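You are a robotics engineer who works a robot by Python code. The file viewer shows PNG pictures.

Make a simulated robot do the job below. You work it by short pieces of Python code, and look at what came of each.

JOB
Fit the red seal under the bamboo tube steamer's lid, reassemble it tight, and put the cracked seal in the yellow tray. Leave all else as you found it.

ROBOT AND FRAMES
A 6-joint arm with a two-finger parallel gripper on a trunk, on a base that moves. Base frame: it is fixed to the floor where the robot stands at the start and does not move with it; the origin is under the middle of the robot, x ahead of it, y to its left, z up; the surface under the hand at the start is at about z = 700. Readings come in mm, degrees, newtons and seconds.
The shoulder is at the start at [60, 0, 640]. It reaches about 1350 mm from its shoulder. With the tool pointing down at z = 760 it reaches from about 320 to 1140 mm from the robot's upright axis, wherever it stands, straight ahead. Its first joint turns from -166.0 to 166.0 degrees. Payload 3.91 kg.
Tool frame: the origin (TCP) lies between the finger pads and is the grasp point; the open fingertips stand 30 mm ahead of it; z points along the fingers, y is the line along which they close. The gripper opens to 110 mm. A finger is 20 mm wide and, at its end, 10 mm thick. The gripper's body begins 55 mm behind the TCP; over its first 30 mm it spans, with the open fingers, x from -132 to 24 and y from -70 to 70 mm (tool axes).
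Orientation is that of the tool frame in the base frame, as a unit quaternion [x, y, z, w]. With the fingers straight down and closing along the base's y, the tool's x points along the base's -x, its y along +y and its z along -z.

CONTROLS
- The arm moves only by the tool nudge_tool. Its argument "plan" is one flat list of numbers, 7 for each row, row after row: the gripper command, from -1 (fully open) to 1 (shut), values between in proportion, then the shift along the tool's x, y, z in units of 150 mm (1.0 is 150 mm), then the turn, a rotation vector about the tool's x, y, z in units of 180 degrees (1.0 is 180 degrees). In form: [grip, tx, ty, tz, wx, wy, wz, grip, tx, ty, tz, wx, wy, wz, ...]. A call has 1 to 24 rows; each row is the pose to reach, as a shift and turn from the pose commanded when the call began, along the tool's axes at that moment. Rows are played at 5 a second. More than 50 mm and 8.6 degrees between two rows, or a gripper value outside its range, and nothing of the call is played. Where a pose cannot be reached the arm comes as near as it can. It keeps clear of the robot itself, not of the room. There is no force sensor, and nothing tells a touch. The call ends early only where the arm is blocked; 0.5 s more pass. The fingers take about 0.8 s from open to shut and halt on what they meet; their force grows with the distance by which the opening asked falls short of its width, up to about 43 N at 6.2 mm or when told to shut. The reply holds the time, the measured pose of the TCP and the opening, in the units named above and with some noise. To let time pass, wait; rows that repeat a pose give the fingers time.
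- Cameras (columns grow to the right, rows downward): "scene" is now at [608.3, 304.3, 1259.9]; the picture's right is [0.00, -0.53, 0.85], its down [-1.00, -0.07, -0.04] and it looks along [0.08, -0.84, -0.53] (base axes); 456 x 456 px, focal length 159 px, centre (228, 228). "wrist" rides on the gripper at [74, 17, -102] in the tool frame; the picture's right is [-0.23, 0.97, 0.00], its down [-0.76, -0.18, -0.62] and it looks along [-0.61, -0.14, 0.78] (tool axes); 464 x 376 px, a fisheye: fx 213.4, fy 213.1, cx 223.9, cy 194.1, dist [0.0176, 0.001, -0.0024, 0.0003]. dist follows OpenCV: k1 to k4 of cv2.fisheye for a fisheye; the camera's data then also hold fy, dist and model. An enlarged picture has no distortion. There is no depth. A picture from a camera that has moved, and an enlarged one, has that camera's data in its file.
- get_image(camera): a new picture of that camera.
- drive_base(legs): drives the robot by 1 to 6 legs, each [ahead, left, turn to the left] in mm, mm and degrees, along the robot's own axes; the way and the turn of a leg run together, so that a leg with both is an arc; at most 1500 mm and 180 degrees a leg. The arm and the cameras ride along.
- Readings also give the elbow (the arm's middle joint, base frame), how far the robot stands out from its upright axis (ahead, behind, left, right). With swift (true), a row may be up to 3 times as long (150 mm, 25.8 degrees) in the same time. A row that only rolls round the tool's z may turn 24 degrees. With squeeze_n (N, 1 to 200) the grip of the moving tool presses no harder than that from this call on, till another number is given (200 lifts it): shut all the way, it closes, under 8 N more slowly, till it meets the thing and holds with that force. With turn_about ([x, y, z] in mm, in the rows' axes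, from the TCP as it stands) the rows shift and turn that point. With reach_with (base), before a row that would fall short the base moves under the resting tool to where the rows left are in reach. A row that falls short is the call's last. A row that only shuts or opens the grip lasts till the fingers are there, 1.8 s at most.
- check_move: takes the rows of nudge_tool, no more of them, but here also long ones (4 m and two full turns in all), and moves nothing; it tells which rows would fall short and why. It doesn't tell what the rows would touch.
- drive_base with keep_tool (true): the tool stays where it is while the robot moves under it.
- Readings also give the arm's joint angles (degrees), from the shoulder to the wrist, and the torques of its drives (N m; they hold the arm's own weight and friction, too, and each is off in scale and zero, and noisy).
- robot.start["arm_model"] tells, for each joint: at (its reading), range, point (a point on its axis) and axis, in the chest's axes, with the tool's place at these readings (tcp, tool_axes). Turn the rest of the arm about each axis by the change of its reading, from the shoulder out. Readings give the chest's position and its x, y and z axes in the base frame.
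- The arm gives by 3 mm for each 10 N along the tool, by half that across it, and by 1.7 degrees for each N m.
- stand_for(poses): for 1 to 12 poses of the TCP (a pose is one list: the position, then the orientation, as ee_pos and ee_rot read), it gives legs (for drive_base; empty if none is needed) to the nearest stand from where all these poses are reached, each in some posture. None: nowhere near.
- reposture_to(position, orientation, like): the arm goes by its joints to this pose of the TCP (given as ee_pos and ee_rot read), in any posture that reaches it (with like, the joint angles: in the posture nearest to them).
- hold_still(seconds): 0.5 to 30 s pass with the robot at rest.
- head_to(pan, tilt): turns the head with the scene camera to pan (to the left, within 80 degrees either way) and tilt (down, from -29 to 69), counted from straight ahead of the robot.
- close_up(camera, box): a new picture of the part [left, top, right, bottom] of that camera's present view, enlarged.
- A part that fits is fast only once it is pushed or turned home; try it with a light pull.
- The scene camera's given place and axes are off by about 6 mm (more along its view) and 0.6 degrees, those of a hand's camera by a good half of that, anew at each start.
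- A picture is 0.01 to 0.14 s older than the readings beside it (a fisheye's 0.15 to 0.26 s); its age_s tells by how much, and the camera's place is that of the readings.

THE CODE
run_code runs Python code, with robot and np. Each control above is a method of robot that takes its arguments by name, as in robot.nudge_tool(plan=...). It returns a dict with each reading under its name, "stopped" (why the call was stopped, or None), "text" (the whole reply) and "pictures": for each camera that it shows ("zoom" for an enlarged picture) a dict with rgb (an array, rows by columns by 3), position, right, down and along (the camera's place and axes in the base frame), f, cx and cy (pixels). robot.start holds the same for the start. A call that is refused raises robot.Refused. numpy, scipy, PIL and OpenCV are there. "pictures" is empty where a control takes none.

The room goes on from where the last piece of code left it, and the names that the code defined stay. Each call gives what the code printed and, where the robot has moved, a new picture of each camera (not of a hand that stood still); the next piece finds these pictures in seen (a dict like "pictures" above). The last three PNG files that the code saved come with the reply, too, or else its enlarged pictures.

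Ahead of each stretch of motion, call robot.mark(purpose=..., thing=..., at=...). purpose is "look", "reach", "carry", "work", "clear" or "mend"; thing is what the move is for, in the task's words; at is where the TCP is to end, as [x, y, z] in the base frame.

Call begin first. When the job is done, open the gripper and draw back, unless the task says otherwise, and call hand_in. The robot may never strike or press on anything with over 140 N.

Request:
begin()

```text
The code runs in /workdir/runs/start0.
t: 0.0
ee_pos: [490.2, 383.6, 1179.5]
ee_rot: [0.0, 1.0, 0.0, -0.001]
width: 110.1
joint angles: [-41.8, 0.0, 0.0, 78.5, 0.0, 101.4, 41.8]
joint torques: [0.95, -23.62, -2.22, -20.65, -0.33, -0.31, 0.36]
elbow: [95.8, 29.9, 1235.5]
robot x, y, heading: [-0.6, 1.6, -0.0]
stands out: [624.0, 305.0, 453.0, 305.0]
chest position: [60.9, 1.0, 639.2]
chest axes: [[1.0, 0.0, -0.0024], [0.0, 1.0, -0.0013], [0.0024, 0.0013, 1.0]]
head pan, tilt: [-57.7, -4.5]
at 0 s; pictures: scene, wrist
```

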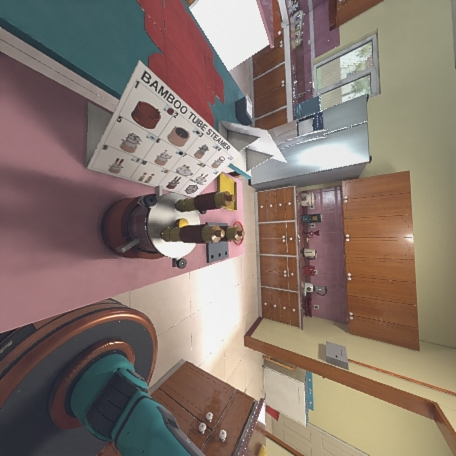

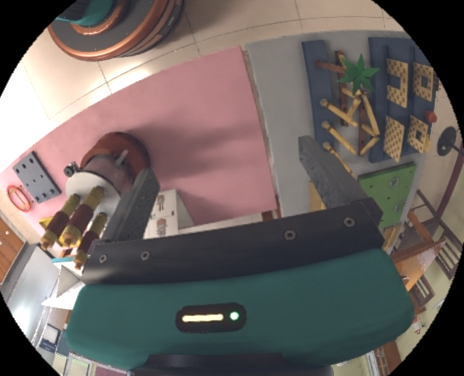

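```python
import pprint
s=robot.start
print(s.keys())
pprint.pprint({k:v for k,v in s.items() if k not in('pictures','text')})
for k,p in s['pictures'].items():
    print(k,{a:b for a,b in p.items() if a!='rgb'})
from PIL import Image
r=robot.close_up(camera='scene',box=[80,50,250,220])
Image.fromarray(r['pictures']['zoom']['rgb']).save('a.png')
print(r['pictures']['zoom']['rgb'].shape, {a:b for a,b in r['pictures']['zoom'].items() if a!='rgb'})
r=robot.close_up(camera='scene',box=[95,150,255,310])
Image.fromarray(r['pictures']['zoom']['rgb']).save('b.png')
print(r['text'])
```

```text
dict_keys(['stopped', 'text', 't', 'ee_pos', 'ee_rot', 'width', 'joint angles', 'joint torques', 'elbow', 'robot x, y, heading', 'stands out', 'chest position', 'chest axes', 'head pan, tilt', 'pictures', 'arm_model'])
{'arm_model': {'at': [-41.76, -0.01, 0.0, 78.51, -0.05, 101.42, 41.75],
               'axis': [[0.0024, 0.0013, -1.0],
                        [-0.666, 0.7459, -0.0006],
                        [0.0, 0.0, 0.0],
                        [-0.666, 0.7459, -0.0006],
                        [0.7305, 0.6524, 0.2019],
                        [-0.6659, 0.746, -0.0015],
                        [0.0039, 0.0015, -1.0]],
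               'point': [[-1.2, -0.7, -149.3],
                         [-1.6, -0.9, 0.7],
                         [-2.0, -1.1, 178.5],
                         [31.4, 29.1, 593.6],
                         [152.3, 137.1, 674.2],
                         [424.1, 379.9, 749.4],
                         [424.4, 380.0, 679.4]],
               'range': [[-164.0, 164.0],
                         [-84.0, 118.0],
                         [0.0, 0.0],
                         [2.0, 147.0],
                         [-164.0, 164.0],
                         [-115.0, 115.0],
                         [-172.0, 172.0]],
               'slides': [False, False, False, False, False, False, False],
               'tcp': [424.9, 380.2, 544.4],
               'tool_axes': [[-1.0, 0.0, -0.0039],
                             [0.0, 1.0, 0.0015],
                             [0.0039, 0.0015, -1.0]]},
 'chest axes': [[1.0, 0.0, -0.0024],
                [0.0, 1.0, -0.0013],
                [0.0024, 0.0013, 1.0]],
 'chest position': [60.9, 1.0, 639.2],
 'ee_pos': [490.2, 383.6, 1179.5],
 'ee_rot': [0.0, 1.0, 0.0, -0.001],
 'elbow': [95.8, 29.9, 1235.5],
 'head pan, tilt': [-57.7, -4.5],
 'joint angles': [-41.8, 0.0, 0.0, 78.5, 0.0, 101.4, 41.8],
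 'joint torques': [0.95, -23.62, -2.22, -20.65, -0.33, -0.31, 0.36],
 'robot x, y, heading': [-0.6, 1.6, -0.0],
 'stands out': [624.0, 305.0, 453.0, 305.0],
 'stopped': None,
 't': 0.0,
 'width': 110.1}
scene {'position': array([ 608.3,  304.3, 1259.9]), 'right': array([ 0.0009, -0.5328,  0.8462]), 'down': array([-0.9969, -0.0667, -0.041 ]), 'along': array([ 0.0782, -0.8436, -0.5312]), 'f': 158.9, 'cx': 228.0, 'cy': 228.0, 'age_s': 0.047}
wrist {'position': array([ 416.9,  400.9, 1282.3]), 'right': array([ 0.2276,  0.9737, -0.0016]), 'down': array([ 0.7619, -0.1772,  0.6229]), 'along': array([ 0.6063, -0.143 , -0.7823]), 'f': 213.4, 'cx': 223.9, 'cy': 194.1, 'fy': 213.1, 'dist': array([ 0.0176,  0.001 , -0.0024,  0.0003]), 'model': 'fisheye', 'age_s': 0.207}
(456, 456, 3) {'position': array([ 608.3,  304.3, 1259.9]), 'right': array([ 0.0009, -0.5328,  0.8462]), 'down': array([-0.9969, -0.0667, -0.041 ]), 'along': array([ 0.0782, -0.8436, -0.5312]), 'f': 426.3, 'cx': 397.0, 'cy': 477.5, 'age_s': 0.047}
2.85 times; it has an f, cx and cy of its own
at 0 s; pictures: a.png, b.png
```

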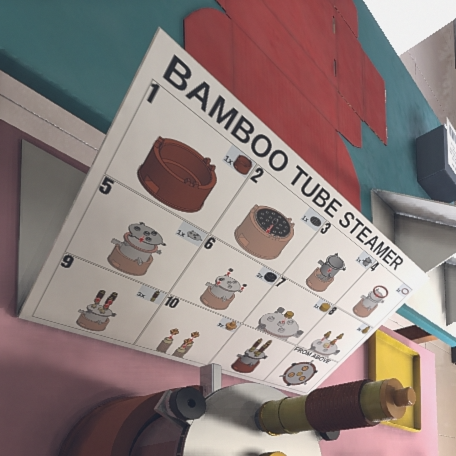

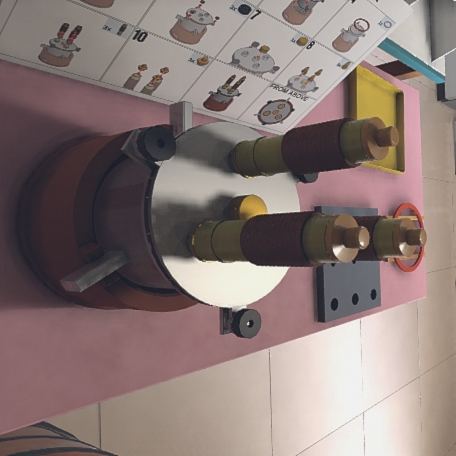

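```python
import cv2
def cu(cam,box,name=None,scale=1):
    r=robot.close_up(camera=cam,box=box)
    p=r['pictures']['zoom']
    if name:
        im=Image.fromarray(p['rgb'])
        if scale!=1: im=im.resize((int(im.width*scale),int(im.height*scale)),Image.LANCZOS)
        im.save(name)
    return p
def ray(p,u,v):
    if p.get('model')=='fisheye':
        K=np.array([[p['f'],0,p['cx']],[0,p['fy'],p['cy']],[0,0,1.]])
        xy=cv2.fisheye.undistortPoints(np.array([[[u,v]]],float),K,np.array(p['dist'],float))[0,0]
        x,y=xy
    else:
        x=(u-p['cx'])/p['f'];y=(v-p['cy'])/p.get('fy',p['f'])
    d=np.array(p['right'])*x+np.array(p['down'])*y+np.array(p['along'])
    return d/np.linalg.norm(d)
def onz(p,u,v,z):
    d=ray(p,u,v);o=np.array(p['position'])
    return o+d*(z-o[2])/d[2]
def proj(p,P):
    P=np.atleast_2d(np.array(P,float))-np.array(p['position'])
    x=P@np.array(p['right']);y=P@np.array(p['down']);z=P@np.array(p['along'])
    if p.get('model')=='fisheye':
        r=np.hypot(x,y);th=np.arctan2(r,z);k=p['dist']
        td=th*(1+k[0]*th**2+k[1]*th**4+k[2]*th**6+k[3]*th**8)
        s=td/np.maximum(r,1e-9)
        return np.stack([p['cx']+p['f']*x*s,p['cy']+p['fy']*y*s],1)
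    return np.stack([p['cx']+p['f']*x/z,p['cy']+p.get('fy',p['f'])*y/z],1)
# mosaic at 6x
def mosaic(cam,l,t,nx,ny,step=76):
    rows=[];p0=None
    for j in range(ny):
        row=[]
        for i in range(nx):
            p=cu(cam,[l+i*step,t+j*step,l+(i+1)*step,t+(j+1)*step])
            if p0 is None:p0=dict(p)
            row.append(p['rgb'])
        rows.append(np.hstack(row))
    p0['rgb']=np.vstack(rows)
    return p0
M=mosaic('scene',80,55,3,3)
print(M['rgb'].shape,M['f'],M['cx'],M['cy'])
Image.fromarray(M['rgb']).save('m.png')
# card corners in 6x
src=np.array([[80+160/456*170,50+26/456*170],[80+425/456*170,50+287/456*170],[80+305/456*170,50+398/456*170],[80+19/456*170,50+317/456*170]])
src=(src-[80,55])*6
H=cv2.getPerspectiveTransform(src.astype(np.float32),np.array([[0,0],[1500,0],[1500,1150],[0,1150]],np.float32)+20)
Image.fromarray(cv2.warpPerspective(M['rgb'],H,(1560,1200),flags=cv2.INTER_CUBIC)).save('card.png')
```

```text
(1368, 1368, 3) 953.5 888.0 1038.0
at 0 s; pictures: m.png, card.png
```

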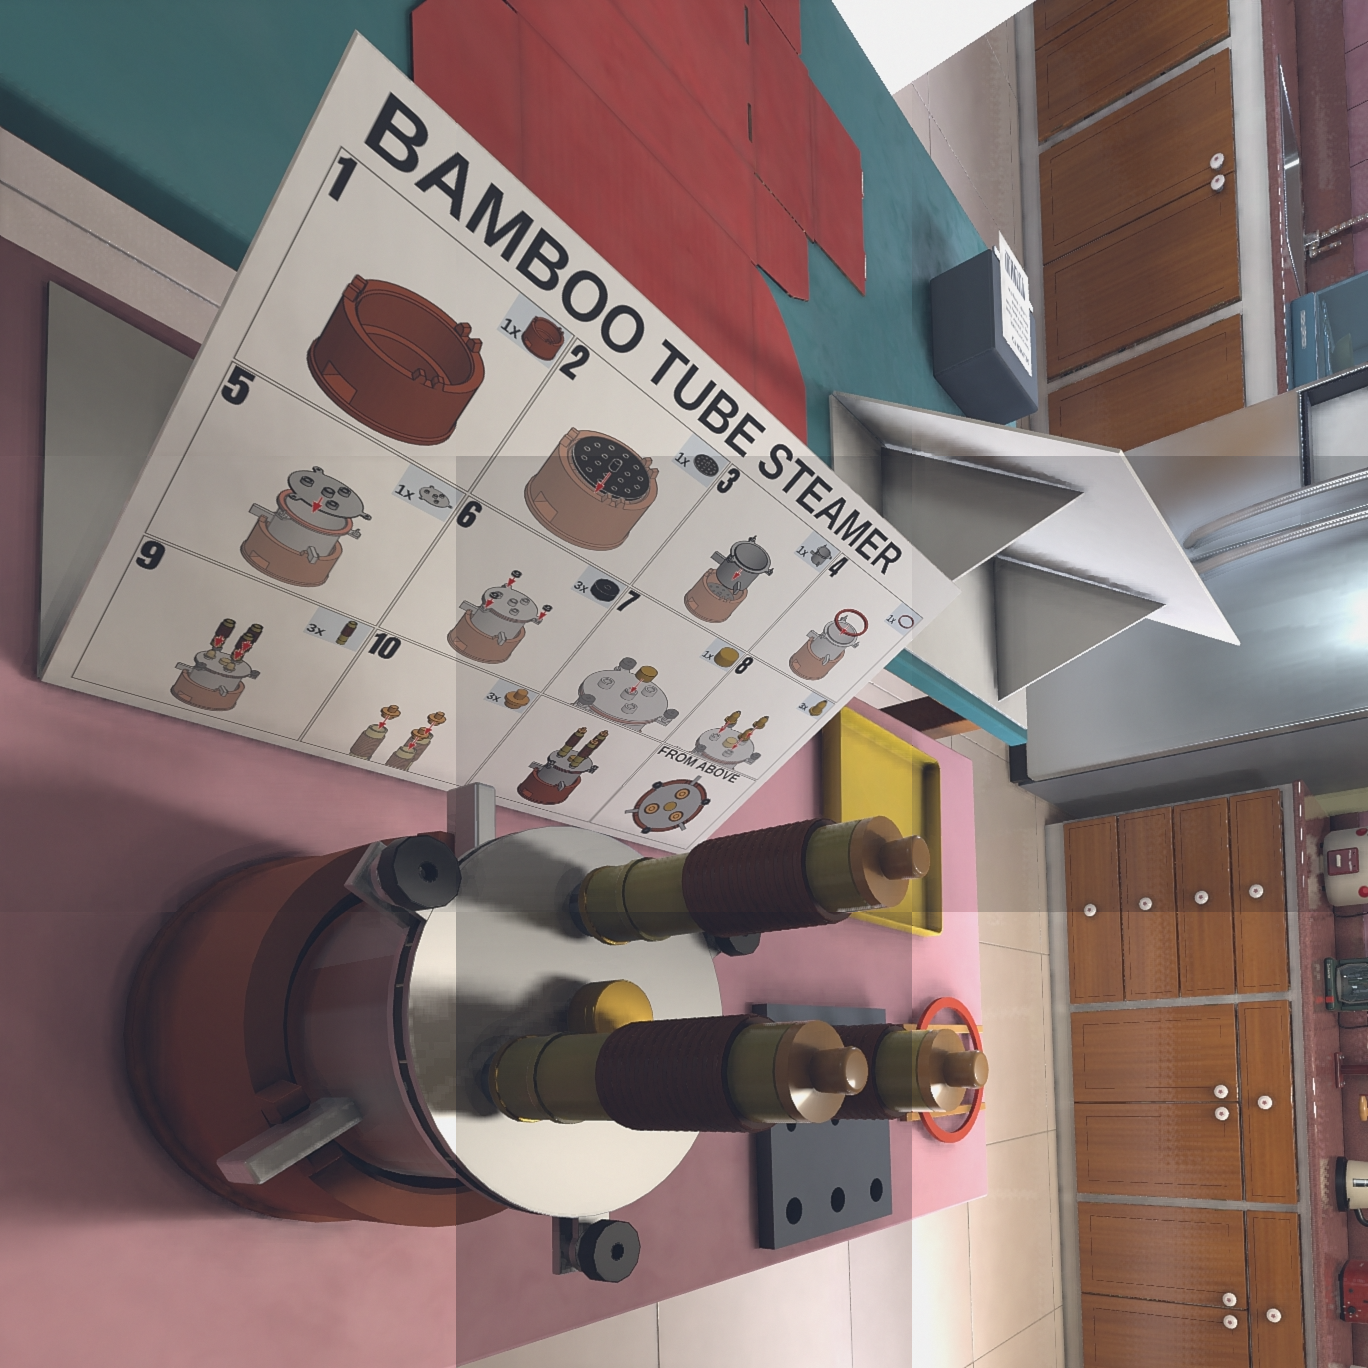

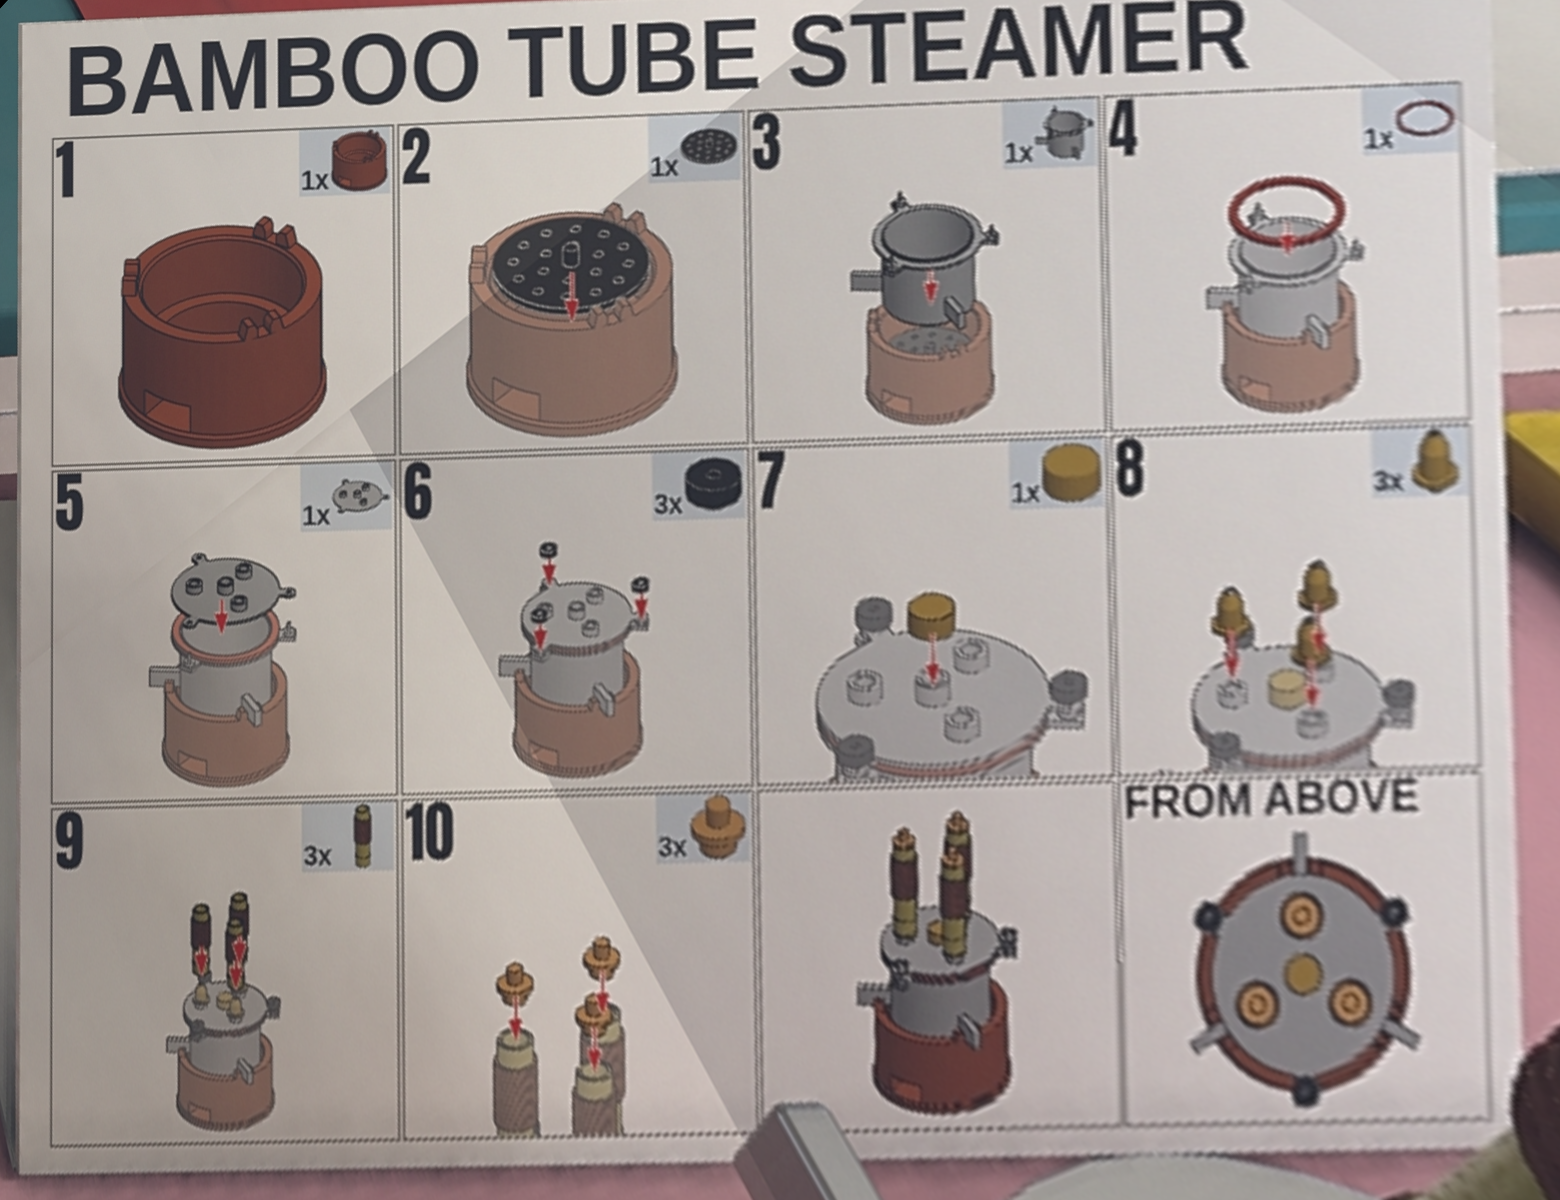

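```python
W1=cu('wrist',[30,120,170,280],'a.png',2)
W2=cu('wrist',[0,135,75,225],'b.png',2)
print({a:b for a,b in W1.items() if a!='rgb'},W1['rgb'].shape)
print({a:b for a,b in W2.items() if a!='rgb'},W2['rgb'].shape)
for n,(u,v) in dict(tray1=(830,705),tray2=(940,765),tray3=(940,935),rack1=(757,1005),rack2=(760,1247),rack3=(892,1215),ring=(948,1070),stove=(125,1030),edge1=(400,1368),edge2=(985,1195),corner=(972,760),card1=(42,680),card2=(690,850)).items():
    print(n,onz(M,u,v,700).round())
```

```text
{'position': array([ 416.9,  400.9, 1282.3]), 'right': array([ 0.2276,  0.9737, -0.0016]), 'down': array([ 0.7619, -0.1772,  0.6229]), 'along': array([ 0.6063, -0.143 , -0.7823]), 'f': 417.4, 'cx': 569.3, 'cy': 212.2, 'age_s': 0.207} (464, 464, 3)
{'position': array([ 416.9,  400.9, 1282.3]), 'right': array([ 0.2276,  0.9737, -0.0016]), 'down': array([ 0.7619, -0.1772,  0.6229]), 'along': array([ 0.6063, -0.143 , -0.7823]), 'f': 505.1, 'cx': 883.3, 'cy': 289.6, 'age_s': 0.207} (464, 464, 3)
tray1 [1028. -472.  700.]
tray2 [1039. -705.  700.]
tray3 [ 825. -704.  700.]
rack1 [ 706. -361.  700.]
rack2 [ 488. -369.  700.]
rack3 [ 497. -593.  700.]
ring [ 661. -723.  700.]
stove [648. 111. 700.]
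edge1 [455. -36. 700.]
edge2 [ 502. -822.  700.]
corner [1073. -792.  700.]
card1 [808. 151. 700.]
card2 [ 828. -272.  700.]
at 0 s; pictures: a.png, b.png
```

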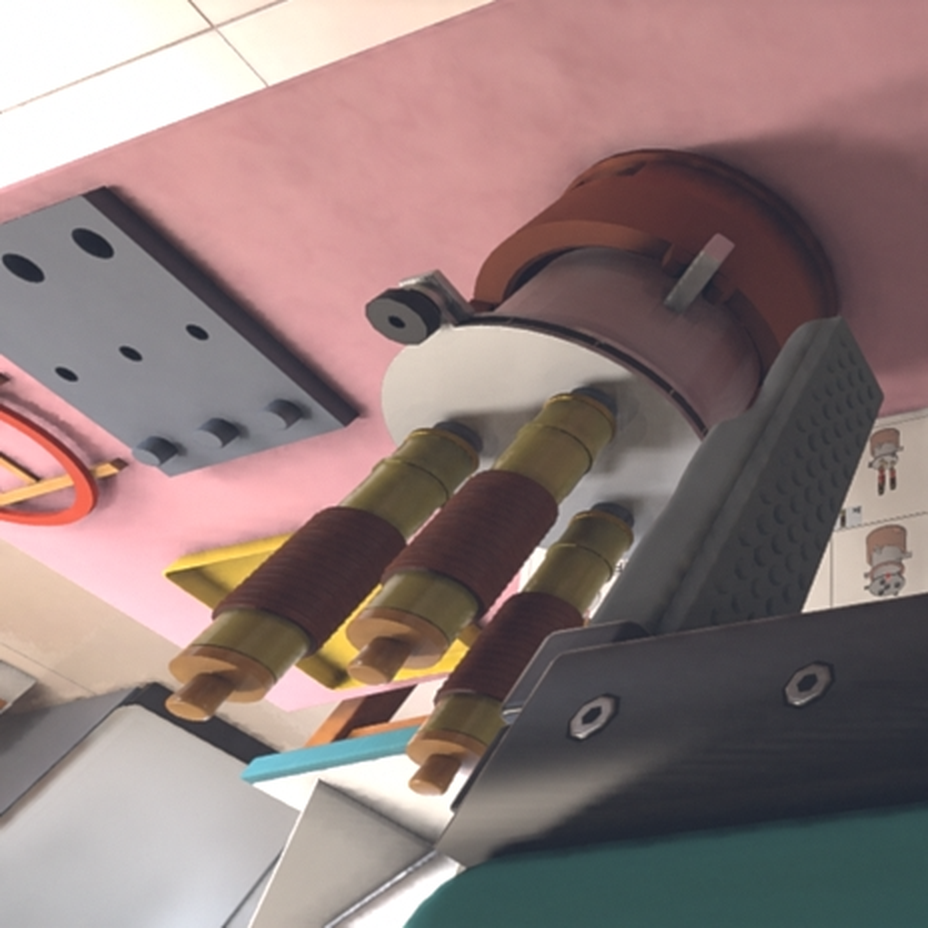

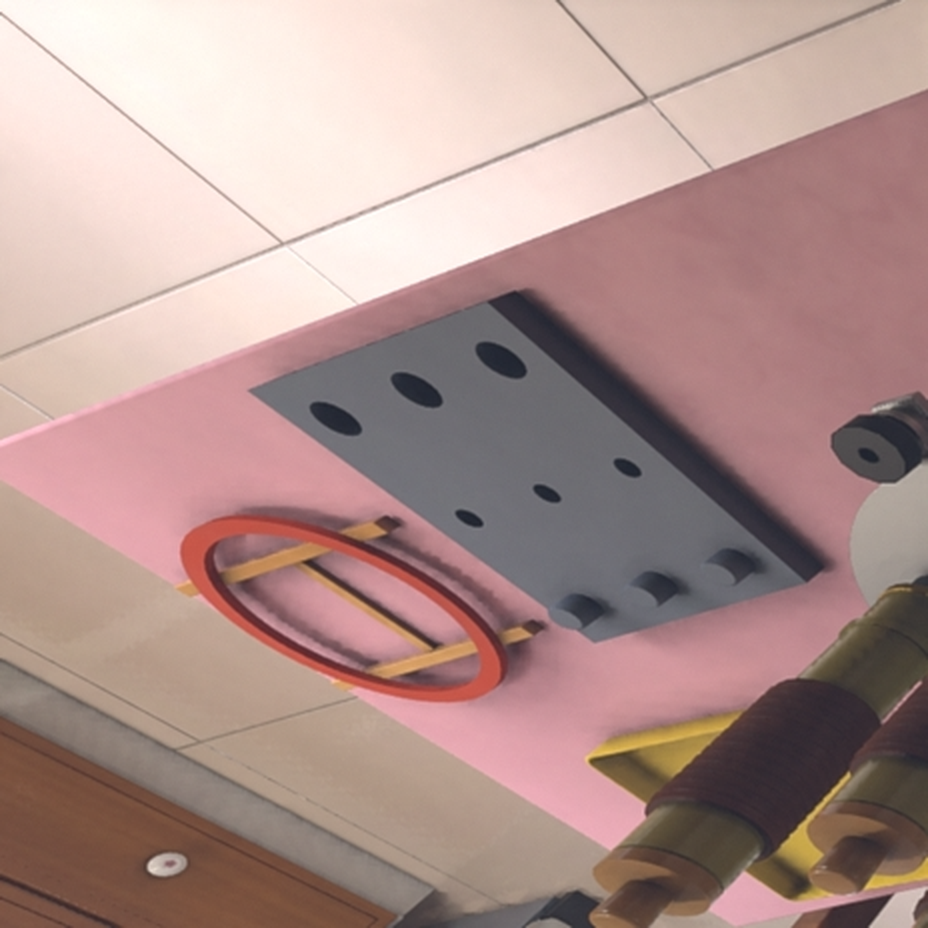

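```python
def tri(obs):
    A=np.zeros((3,3));b=np.zeros(3);L=[]
    for p,u,v in obs:
        d=ray(p,u,v);o=np.array(p['position']);Pm=np.eye(3)-np.outer(d,d);A+=Pm;b+=Pm@o;L.append((o,Pm))
    X=np.linalg.solve(A,b)
    return X,[float(np.linalg.norm(Pm@(X-o)).round(1)) for o,Pm in L]
for n,a,w,b in [('knobA',(853,1069),W1,(373,668)),('knobC',(977,1069),W1,(190,705)),('knobB',(918,857),W1,(430,781)),('N1',(617,1250),W1,(397,322)),
   ('hole1',(793,1210),W2,(501,360)),('hole2',(838,1199),W2,(416,389)),('hole3',(876,1189),W2,(335,418)),('rackc',(892,1214),W2,(249,389)),('rackc',(774,1247),W2,(490,301)),('rackcb',(759,1246),W2,(521,291)),('tablec',(985,1196),W2,(0,443))]:
    X,e=tri([(M,*a),(w,b[0]/2,b[1]/2)]);print(n,X.round(1),e)
p=cu('scene',[130,180,206,256],'a.png',2)
p=cu('scene',[195,195,255,255],'b.png',2)
p=cu('scene',[130,215,206,291],'c.png',2)
```

```text
knobA [ 622.5   41.7 1082.7] [1.6, 1.6]
knobC [ 626.1  -50.8 1082.7] [2.4, 2.4]
knobB [ 705.7   -6.4 1079.8] [1.7, 1.7]
N1 [545.6  -1.2 927.9] [3.8, 3.8]
hole1 [ 515.5 -416.8  708.8] [7.1, 7.1]
hole2 [ 519.7 -495.9  704.3] [6.8, 6.8]
hole3 [ 524.6 -571.2  702. ] [7.4, 7.4]
rackc [ 495.7 -600.4  703.4] [6.8, 6.8]
rackc [ 484.1 -393.1  704.6] [6.1, 6.1]
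rackcb [ 484.8 -387.   691.5] [5.8, 5.8]
tablec [ 492.7 -902.2  662.4] [2.1, 2.1]
at 0 s; pictures: a.png, b.png, c.png
```

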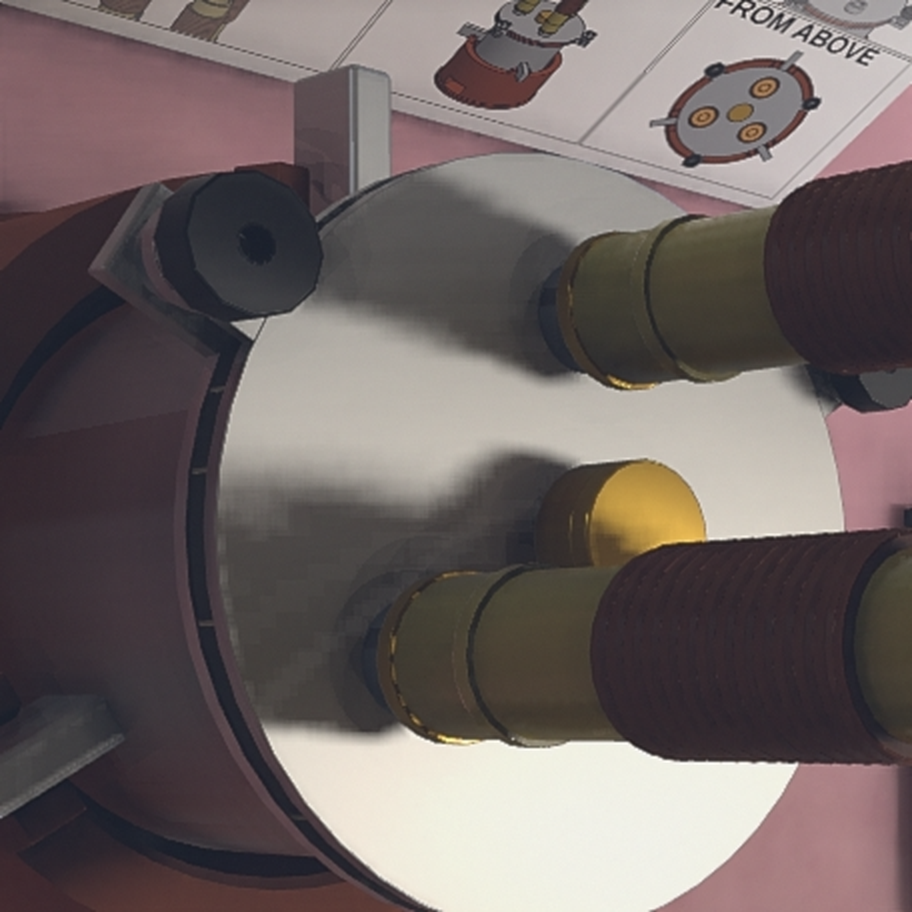

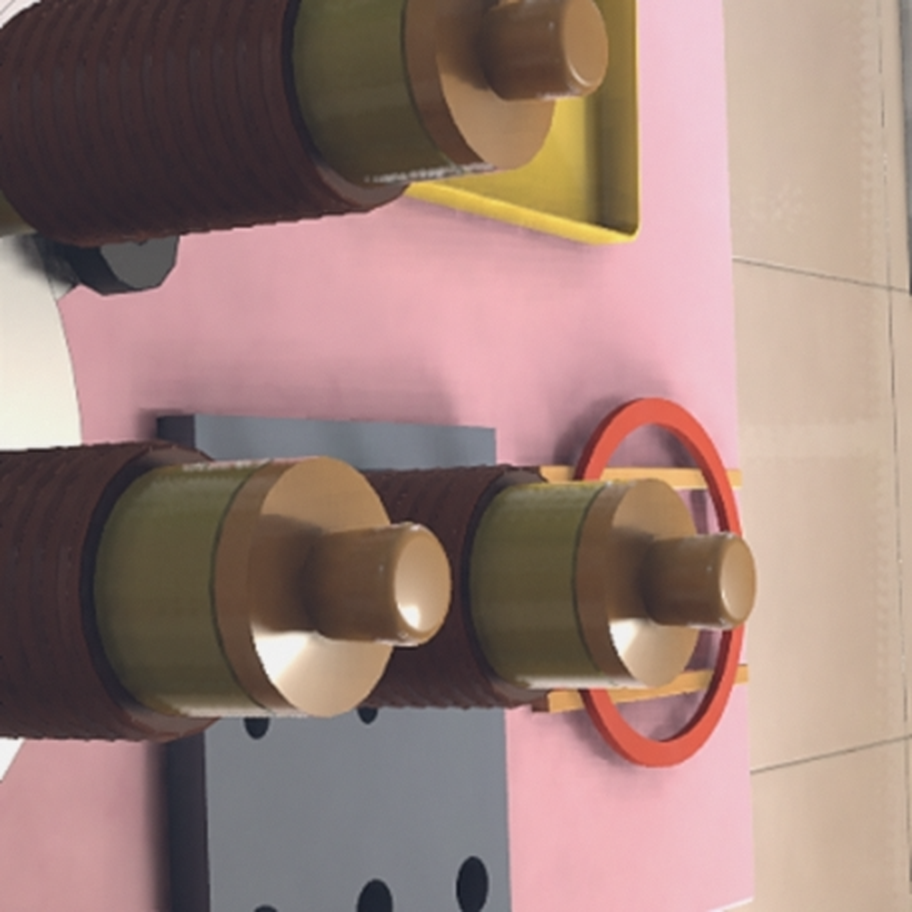

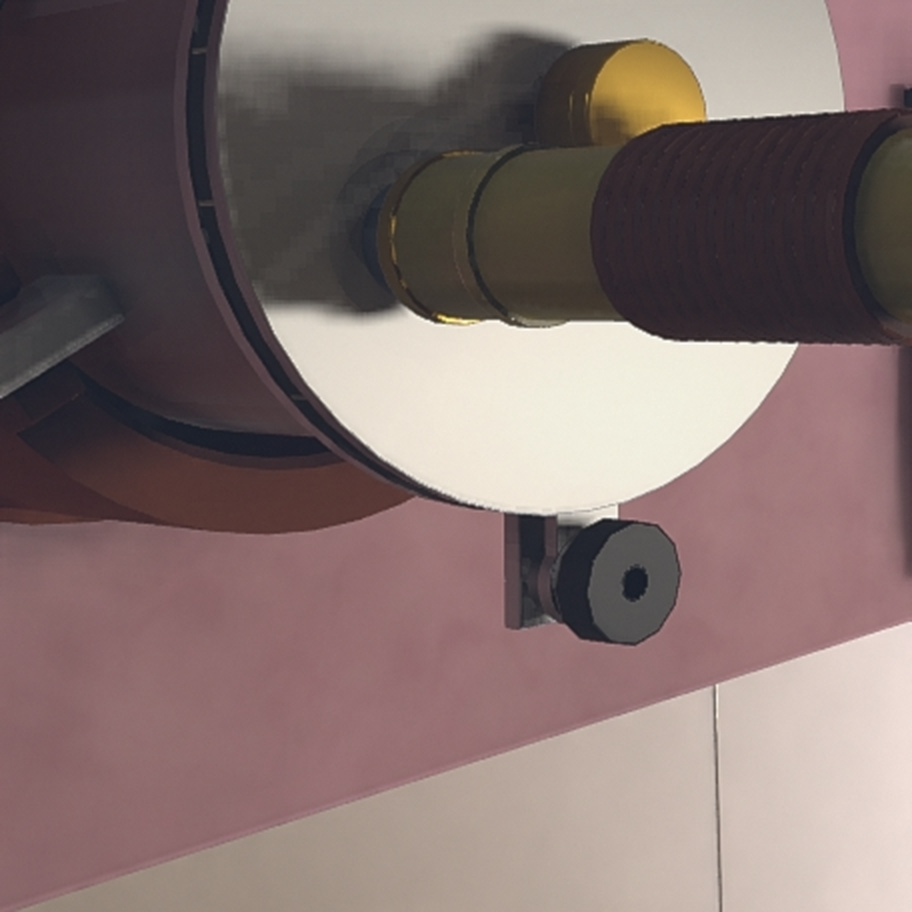

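```python
from scipy.spatial.transform import Rotation as Rot, Slerp
from PIL import ImageDraw
st={k:v for k,v in robot.start.items()}
def pose(r): return np.array(r['ee_pos'],float),Rot.from_quat(r['ee_rot'])
P0,R0=pose(st)
def t2b(X,P=P0,R=R0): return P+R.apply(np.array(X,float))
def overlay(p,pts,name,scale=2,lines=None,rad=3):
    im=Image.fromarray(p['rgb']).resize((int(p['rgb'].shape[1]*scale),int(p['rgb'].shape[0]*scale)),Image.LANCZOS);d=ImageDraw.Draw(im)
    if pts is not None and len(pts):
        for u,v in (proj(p,pts)+0.5)*scale: d.ellipse([u-rad,v-rad,u+rad,v+rad],outline=(0,255,0))
    for L in (lines or []):
        q=(proj(p,L)+0.5)*scale; d.line([tuple(x) for x in q],fill=(0,255,255))
    im.save(name)
F1=cu('wrist',[85,155,185,255]);F2=cu('wrist',[285,125,385,225])
pts=[t2b([x,y,z]) for x in(-10,10) for y in(-65,-55,55,65) for z in(30,)]+[t2b([x,y,0]) for x in(-10,10) for y in(-55,55)]
overlay(F1,pts,'a.png');overlay(F2,pts,'b.png')
w=st['pictures']['wrist']
print(R0.inv().apply(w['position']-P0),[R0.inv().apply(w[k]) for k in('right','down','along')])
print(R0.inv().apply(st['pictures']['scene']['position']-P0))
overlay(w,pts,'c.png',2)
```

```text
[  73.50545319   17.3        -102.65319455] [array([-0.22760274,  0.9737    ,  0.0011448 ]), array([-0.76065268, -0.1772    , -0.62442255]), array([-0.60786339, -0.143     ,  0.78108584])]
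[-117.93896396  -79.3         -80.63603896]
at 0 s; pictures: a.png, b.png, c.png
```

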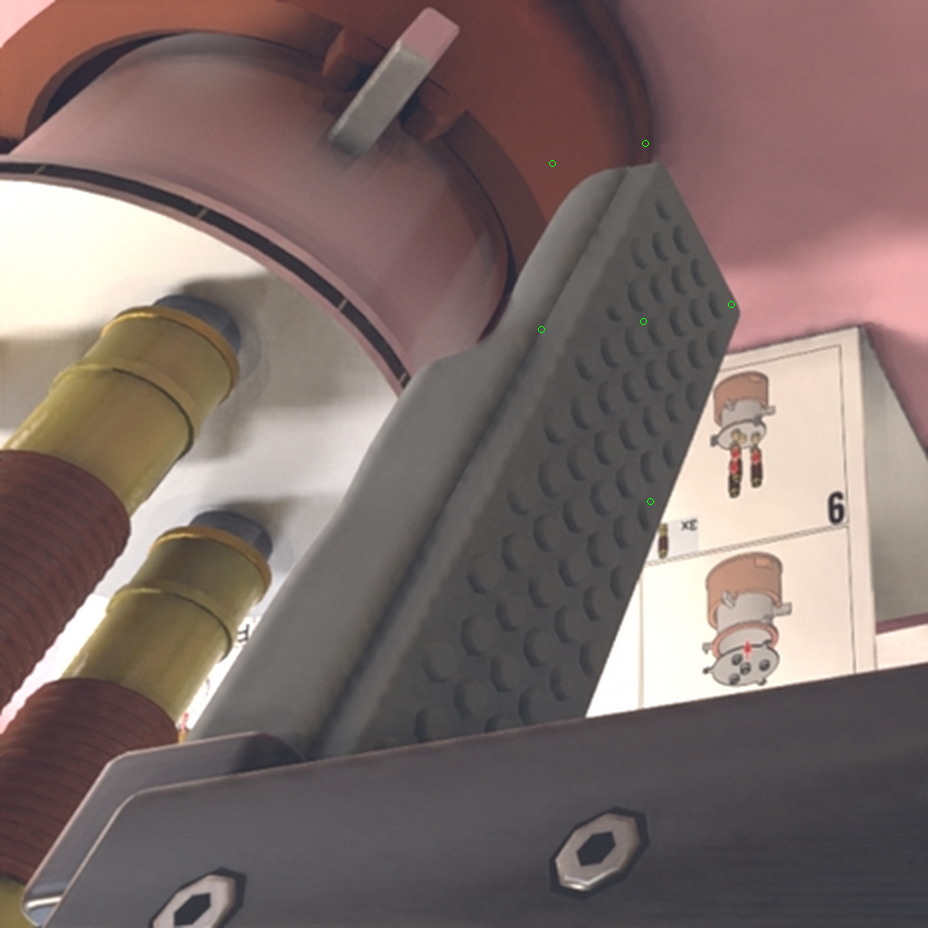

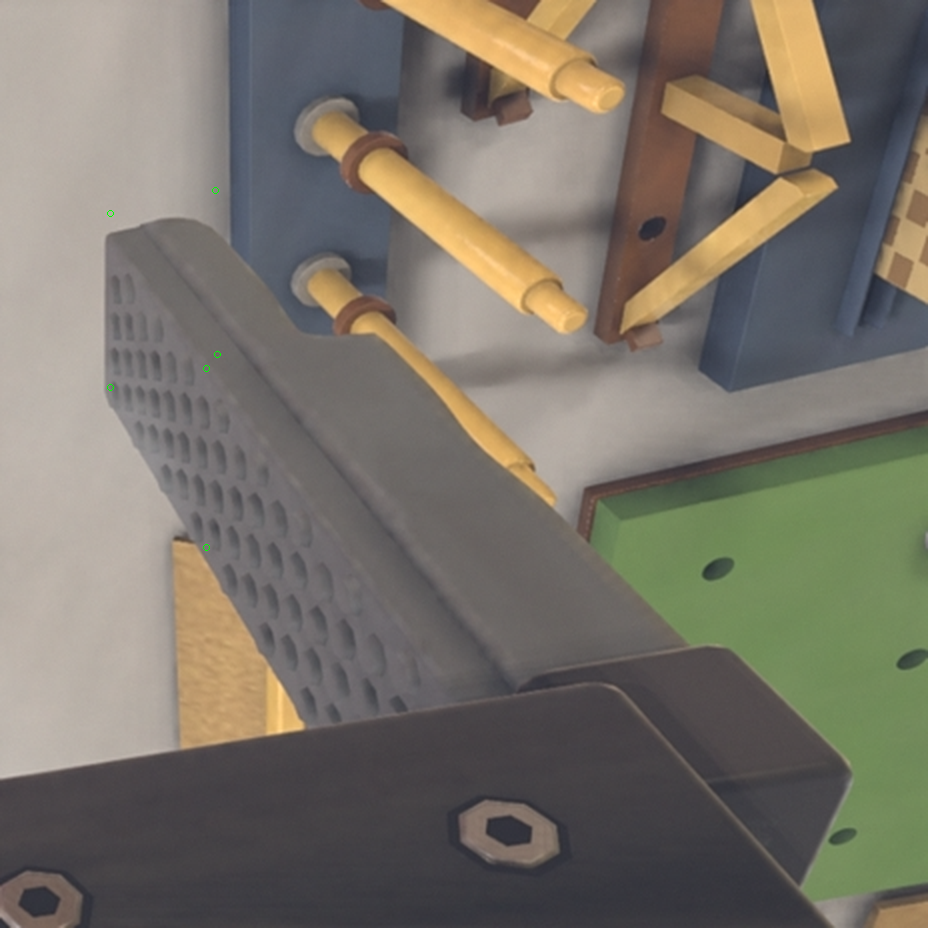

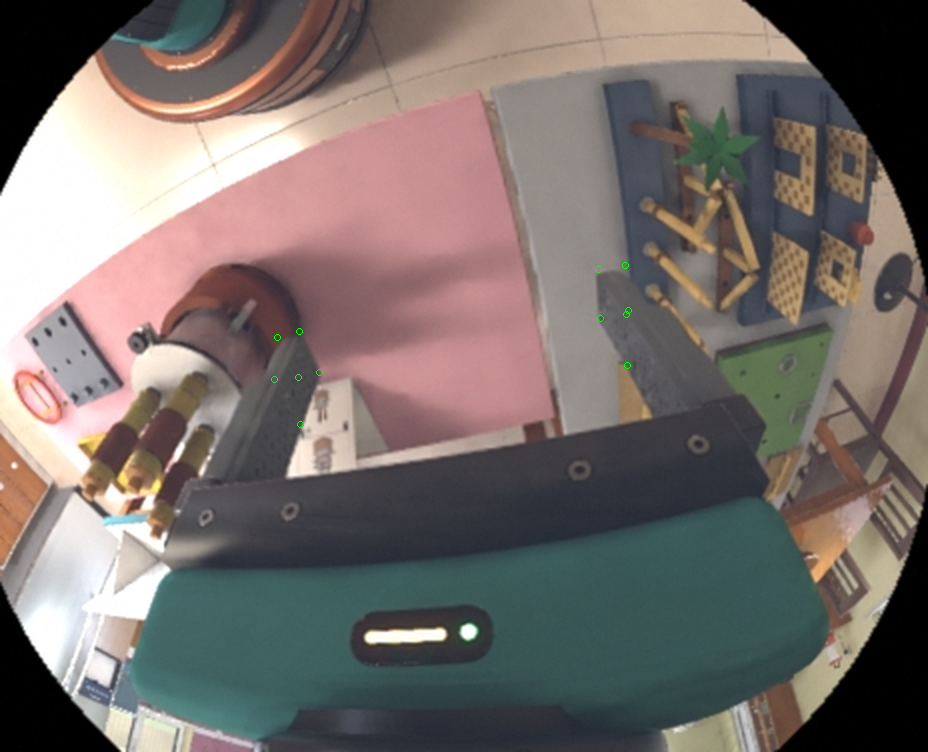

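```python
RD=Rot.from_quat([0,1,0,0])
def Ryaw(a): return Rot.from_euler('z',a,degrees=True)*RD
def yaw_of(R): 
    x=R.apply([-1,0,0]);return np.degrees(np.arctan2(x[1],x[0]))
def G(w): return float(np.clip(1-2*w/110.,-1,1))
class C: pass
C.P=P0.copy();C.R=R0;C.w=110.;C.last=st
def send(rows,quiet=False,**kw):
    """rows: list of (P,R,w) absolute"""
    out=None
    for i in range(0,len(rows),24):
        ch=rows[i:i+24];plan=[]
        for P,R,w in ch:
            plan+=[G(w),*(C.R.inv().apply(P-C.P)/150),*((C.R.inv()*R).as_rotvec()/np.pi)]
        out=robot.nudge_tool(plan=[float(x) for x in plan],**kw);C.last=out
        if out['stopped']:
            print('STOPPED',out['stopped']);print(out['text']);C.P,C.R=pose(out);C.w=ch[-1][2];return out
        C.P,C.R,C.w=np.array(ch[-1][0],float),ch[-1][1],ch[-1][2]
    if not quiet: rep(out)
    return out
def rep(o):
    P,R=pose(o)
    print('t',o['t'],'pos',P,'err',(P-C.P).round(1),'rot err',np.degrees((R*C.R.inv()).as_rotvec()).round(2),'yaw',round(yaw_of(R),1),'w',o['width'],'q',o['joint angles'],'tq',o['joint torques'])
def mkpath(wps,v=45.,wdeg=8.,blend=40.,acc=18.,vend=None,start=None):
    """wps: list of (P,R or None,w or None[,vmax]); smooth rows through them"""
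    P,R,w=start or (C.P,C.R,C.w)
    K=[(np.array(P,float),R,w,v)]
    for q in wps:
        K.append((np.array(q[0],float),q[1] if len(q)>1 and q[1] is not None else K[-1][1],q[2] if len(q)>2 and q[2] is not None else K[-1][2],q[3] if len(q)>3 else v))
    n=len(K)-1;L=[np.linalg.norm(K[i+1][0]-K[i][0]) for i in range(n)]
    def lin(i,t): return K[i][0]+(K[i+1][0]-K[i][0])*t
    b=[0]+[min(blend,L[i]*.5,L[i+1]*.5) for i in range(n-1)]+[0]
    S=[];N=200
    for i in range(n):
        sl=Slerp([0,1],Rot.concatenate([K[i][1],K[i+1][1]]));ts=np.linspace(0,1,N+1)[(0 if i==0 else 1):];RR=sl(ts)
        for j,t in enumerate(ts):
            p=lin(i,t);d=t*L[i]
            if b[i]>1e-6 and d<b[i]:
                u=.5+.5*d/b[i];a=lin(i-1,1-b[i]/L[i-1]);c=lin(i,b[i]/L[i]);p=(1-u)**2*a+2*u*(1-u)*K[i][0]+u*u*c
            elif b[i+1]>1e-6 and L[i]-d<b[i+1]:
                u=.5-.5*(L[i]-d)/b[i+1];a=lin(i,1-b[i+1]/L[i]);c=lin(i+1,b[i+1]/L[i+1]);p=(1-u)**2*a+2*u*(1-u)*K[i+1][0]+u*u*c
            S.append((p,RR[j],K[i][2]+(K[i+1][2]-K[i][2])*t,K[i+1][3]))
    PP=np.array([s[0] for s in S]);RR=Rot.concatenate([s[1] for s in S])
    ds=np.linalg.norm(np.diff(PP,axis=0),axis=1);da=np.degrees((RR[:-1].inv()*RR[1:]).magnitude())
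    de=np.maximum(np.maximum(ds,da*v/wdeg),1e-6)
    vm=np.array([s[3] for s in S[1:]],float);vm=np.where(ds>=de-1e-9,vm,np.minimum(v,vm*de/np.maximum(ds,1e-9)))
    vv=np.concatenate([[acc*.5],vm]);vv[-1]=min(vv[-1],vend or acc*.4);vv[0]=min(vv[0],vv[1])
    for i in range(1,len(vv)): vv[i]=min(vv[i],np.sqrt(vv[i-1]**2+2*acc*de[i-1]))
    for i in range(len(vv)-2,-1,-1): vv[i]=min(vv[i],np.sqrt(vv[i+1]**2+2*acc*de[i]))
    T=np.concatenate([[0],np.cumsum(de/((vv[1:]+vv[:-1])/2))]);m=max(1,int(np.ceil(T[-1])))
    tt=np.linspace(0,T[-1],m+1)[1:];tt[-1]=T[-1];sl=Slerp(T,RR)(tt);ww=np.interp(tt,T,[s[2] for s in S])
    return [(np.array([np.interp(t,T,PP[:,k]) for k in range(3)]),sl[j],float(ww[j])) for j,t in enumerate(tt)]
def go(wps,kw={},**k):
    rows=mkpath(wps,**k);print(len(rows),'rows');return send(rows,**kw)
def chk(rows):
    plan=[]
    for P,R,w in rows: plan+=[G(w),*(C.R.inv().apply(P-C.P)/150),*((C.R.inv()*R).as_rotvec()/np.pi)]
    return robot.check_move(plan=[float(x) for x in plan])['text']
r=robot.get_image(camera='wrist');print(r.keys(),r['text'])
for i in range(5):
    r=robot.get_image(camera='wrist');print(r['pictures']['wrist']['position'],r['pictures']['wrist']['along'],r.get('ee_pos'))
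robot.mark(purpose='reach',thing='bamboo tube',at=[626,-51,1040])
o=go([([585,120,1170],RD,80)])
for k,p in o['pictures'].items(): print(k,{a:b for a,b in p.items() if a!='rgb'})
```

```text
dict_keys(['stopped', 'text', 'taken', 'pictures']) taken
[ 416.9  400.9 1282.3] [ 0.6063 -0.143  -0.7823] None
[ 416.9  400.9 1282.3] [ 0.6063 -0.143  -0.7823] None
[ 416.9  400.9 1282.3] [ 0.6063 -0.143  -0.7823] None
[ 416.9  400.9 1282.3] [ 0.6063 -0.143  -0.7823] None
[ 416.9  400.9 1282.3] [ 0.6063 -0.143  -0.7823] None
8 rows
t 3.2 pos [ 584.5  117.8 1171.9] err [-0.5 -2.2  1.9] rot err [ 0.11 -0.11 -0.11] yaw -0.1 w 79.8 q [-12.7, -4.1, 0.0, 83.6, 0.1, 100.2, 12.8] tq [1.15, -18.95, -2.65, -20.76, -0.29, -0.37, 0.37]
at 3 s; pictures: scene, wrist
```

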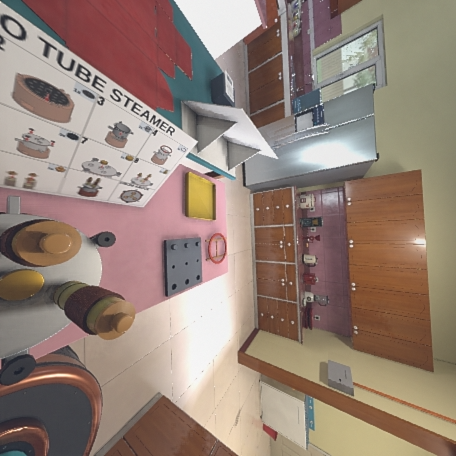

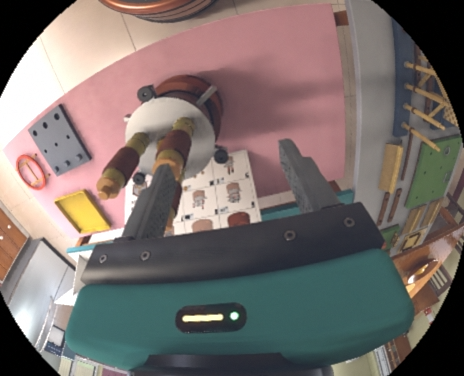

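```python
print(o['text'])
for k,p in seen.items(): print(k,{a:b for a,b in p.items() if a!='rgb'})
P,R=pose(o)
p=seen['scene'];print(R.inv().apply(p['position']-P),[R.inv().apply(p[k]).round(4) for k in('right','down','along')])
p=st['pictures']['scene'];print(R0.inv().apply(p['position']-P0),[R0.inv().apply(p[k]).round(4) for k in('right','down','along')])
M['pose']=W1['pose']=W2['pose']=F1['pose']=F2['pose']=(P0,R0)
for q in(W1,W2,F1,F2):q['cam']='wrist'
M['cam']='scene'
_cu=cu
def cu(cam,box,name=None,scale=2):
    p=_cu(cam,box,name,scale);p['pose']=pose(C.last);p['cam']=cam;p['cmd']=(C.P.copy(),C.R);p['w']=C.last['width'];return p
S2a=cu('scene',[155,225,235,305],'a.png')
W2a=cu('wrist',[10,100,100,195],'b.png')
W2b=cu('wrist',[95,70,235,210],'c.png')
```

```text
t: 3.2
ee_pos: [584.5, 117.8, 1171.9]
ee_rot: [0.001, 1.0, 0.001, 0.001]
width: 79.8
joint angles: [-12.7, -4.1, 0.0, 83.6, 0.1, 100.2, 12.8]
joint torques: [1.15, -18.95, -2.65, -20.76, -0.29, -0.37, 0.37]
elbow: [63.2, 1.3, 1234.7]
joints allow a turn about the tool's z of: [150.0, -180.0]
robot x, y, heading: [-0.6, 1.6, -0.0]
stands out: [717.0, 305.0, 305.0, 305.0]
chest position: [61.7, -0.9, 639.1]
chest axes: [[1.0, 0.0, -0.0025], [0.0, 1.0, -0.0004], [0.0025, 0.0004, 1.0]]
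head pan, tilt: [-57.7, -4.5]
scene {'position': array([ 701.5,   39.3, 1252.6]), 'right': array([-0.0015, -0.536 ,  0.8442]), 'down': array([-0.9968, -0.0666, -0.044 ]), 'along': array([ 0.0798, -0.8416, -0.5342]), 'f': 158.9, 'cx': 228.0, 'cy': 228.0, 'age_s': 0.024}
wrist {'position': array([ 509.6,  136.6, 1273.1]), 'right': array([0.2287, 0.9735, 0.0031]), 'down': array([ 0.7604, -0.1806,  0.6239]), 'along': array([ 0.6079, -0.1403, -0.7815]), 'f': 213.4, 'cx': 223.9, 'cy': 194.1, 'fy': 213.1, 'dist': array([ 0.0176,  0.001 , -0.0024,  0.0003]), 'model': 'fisheye', 'age_s': 0.217}
[-117.31792665  -78.10435979  -80.62228643] [array([-0.0013, -0.5343, -0.8453]), array([ 0.9968, -0.0687,  0.0419]), array([-0.0804, -0.8425,  0.5327])]
[-117.93896396  -79.3         -80.63603896] [array([ 8.000e-04, -5.328e-01, -8.462e-01]), array([ 0.9968, -0.0667,  0.043 ]), array([-0.0793, -0.8436,  0.531 ])]
at 3 s; pictures: a.png, b.png, c.png
```

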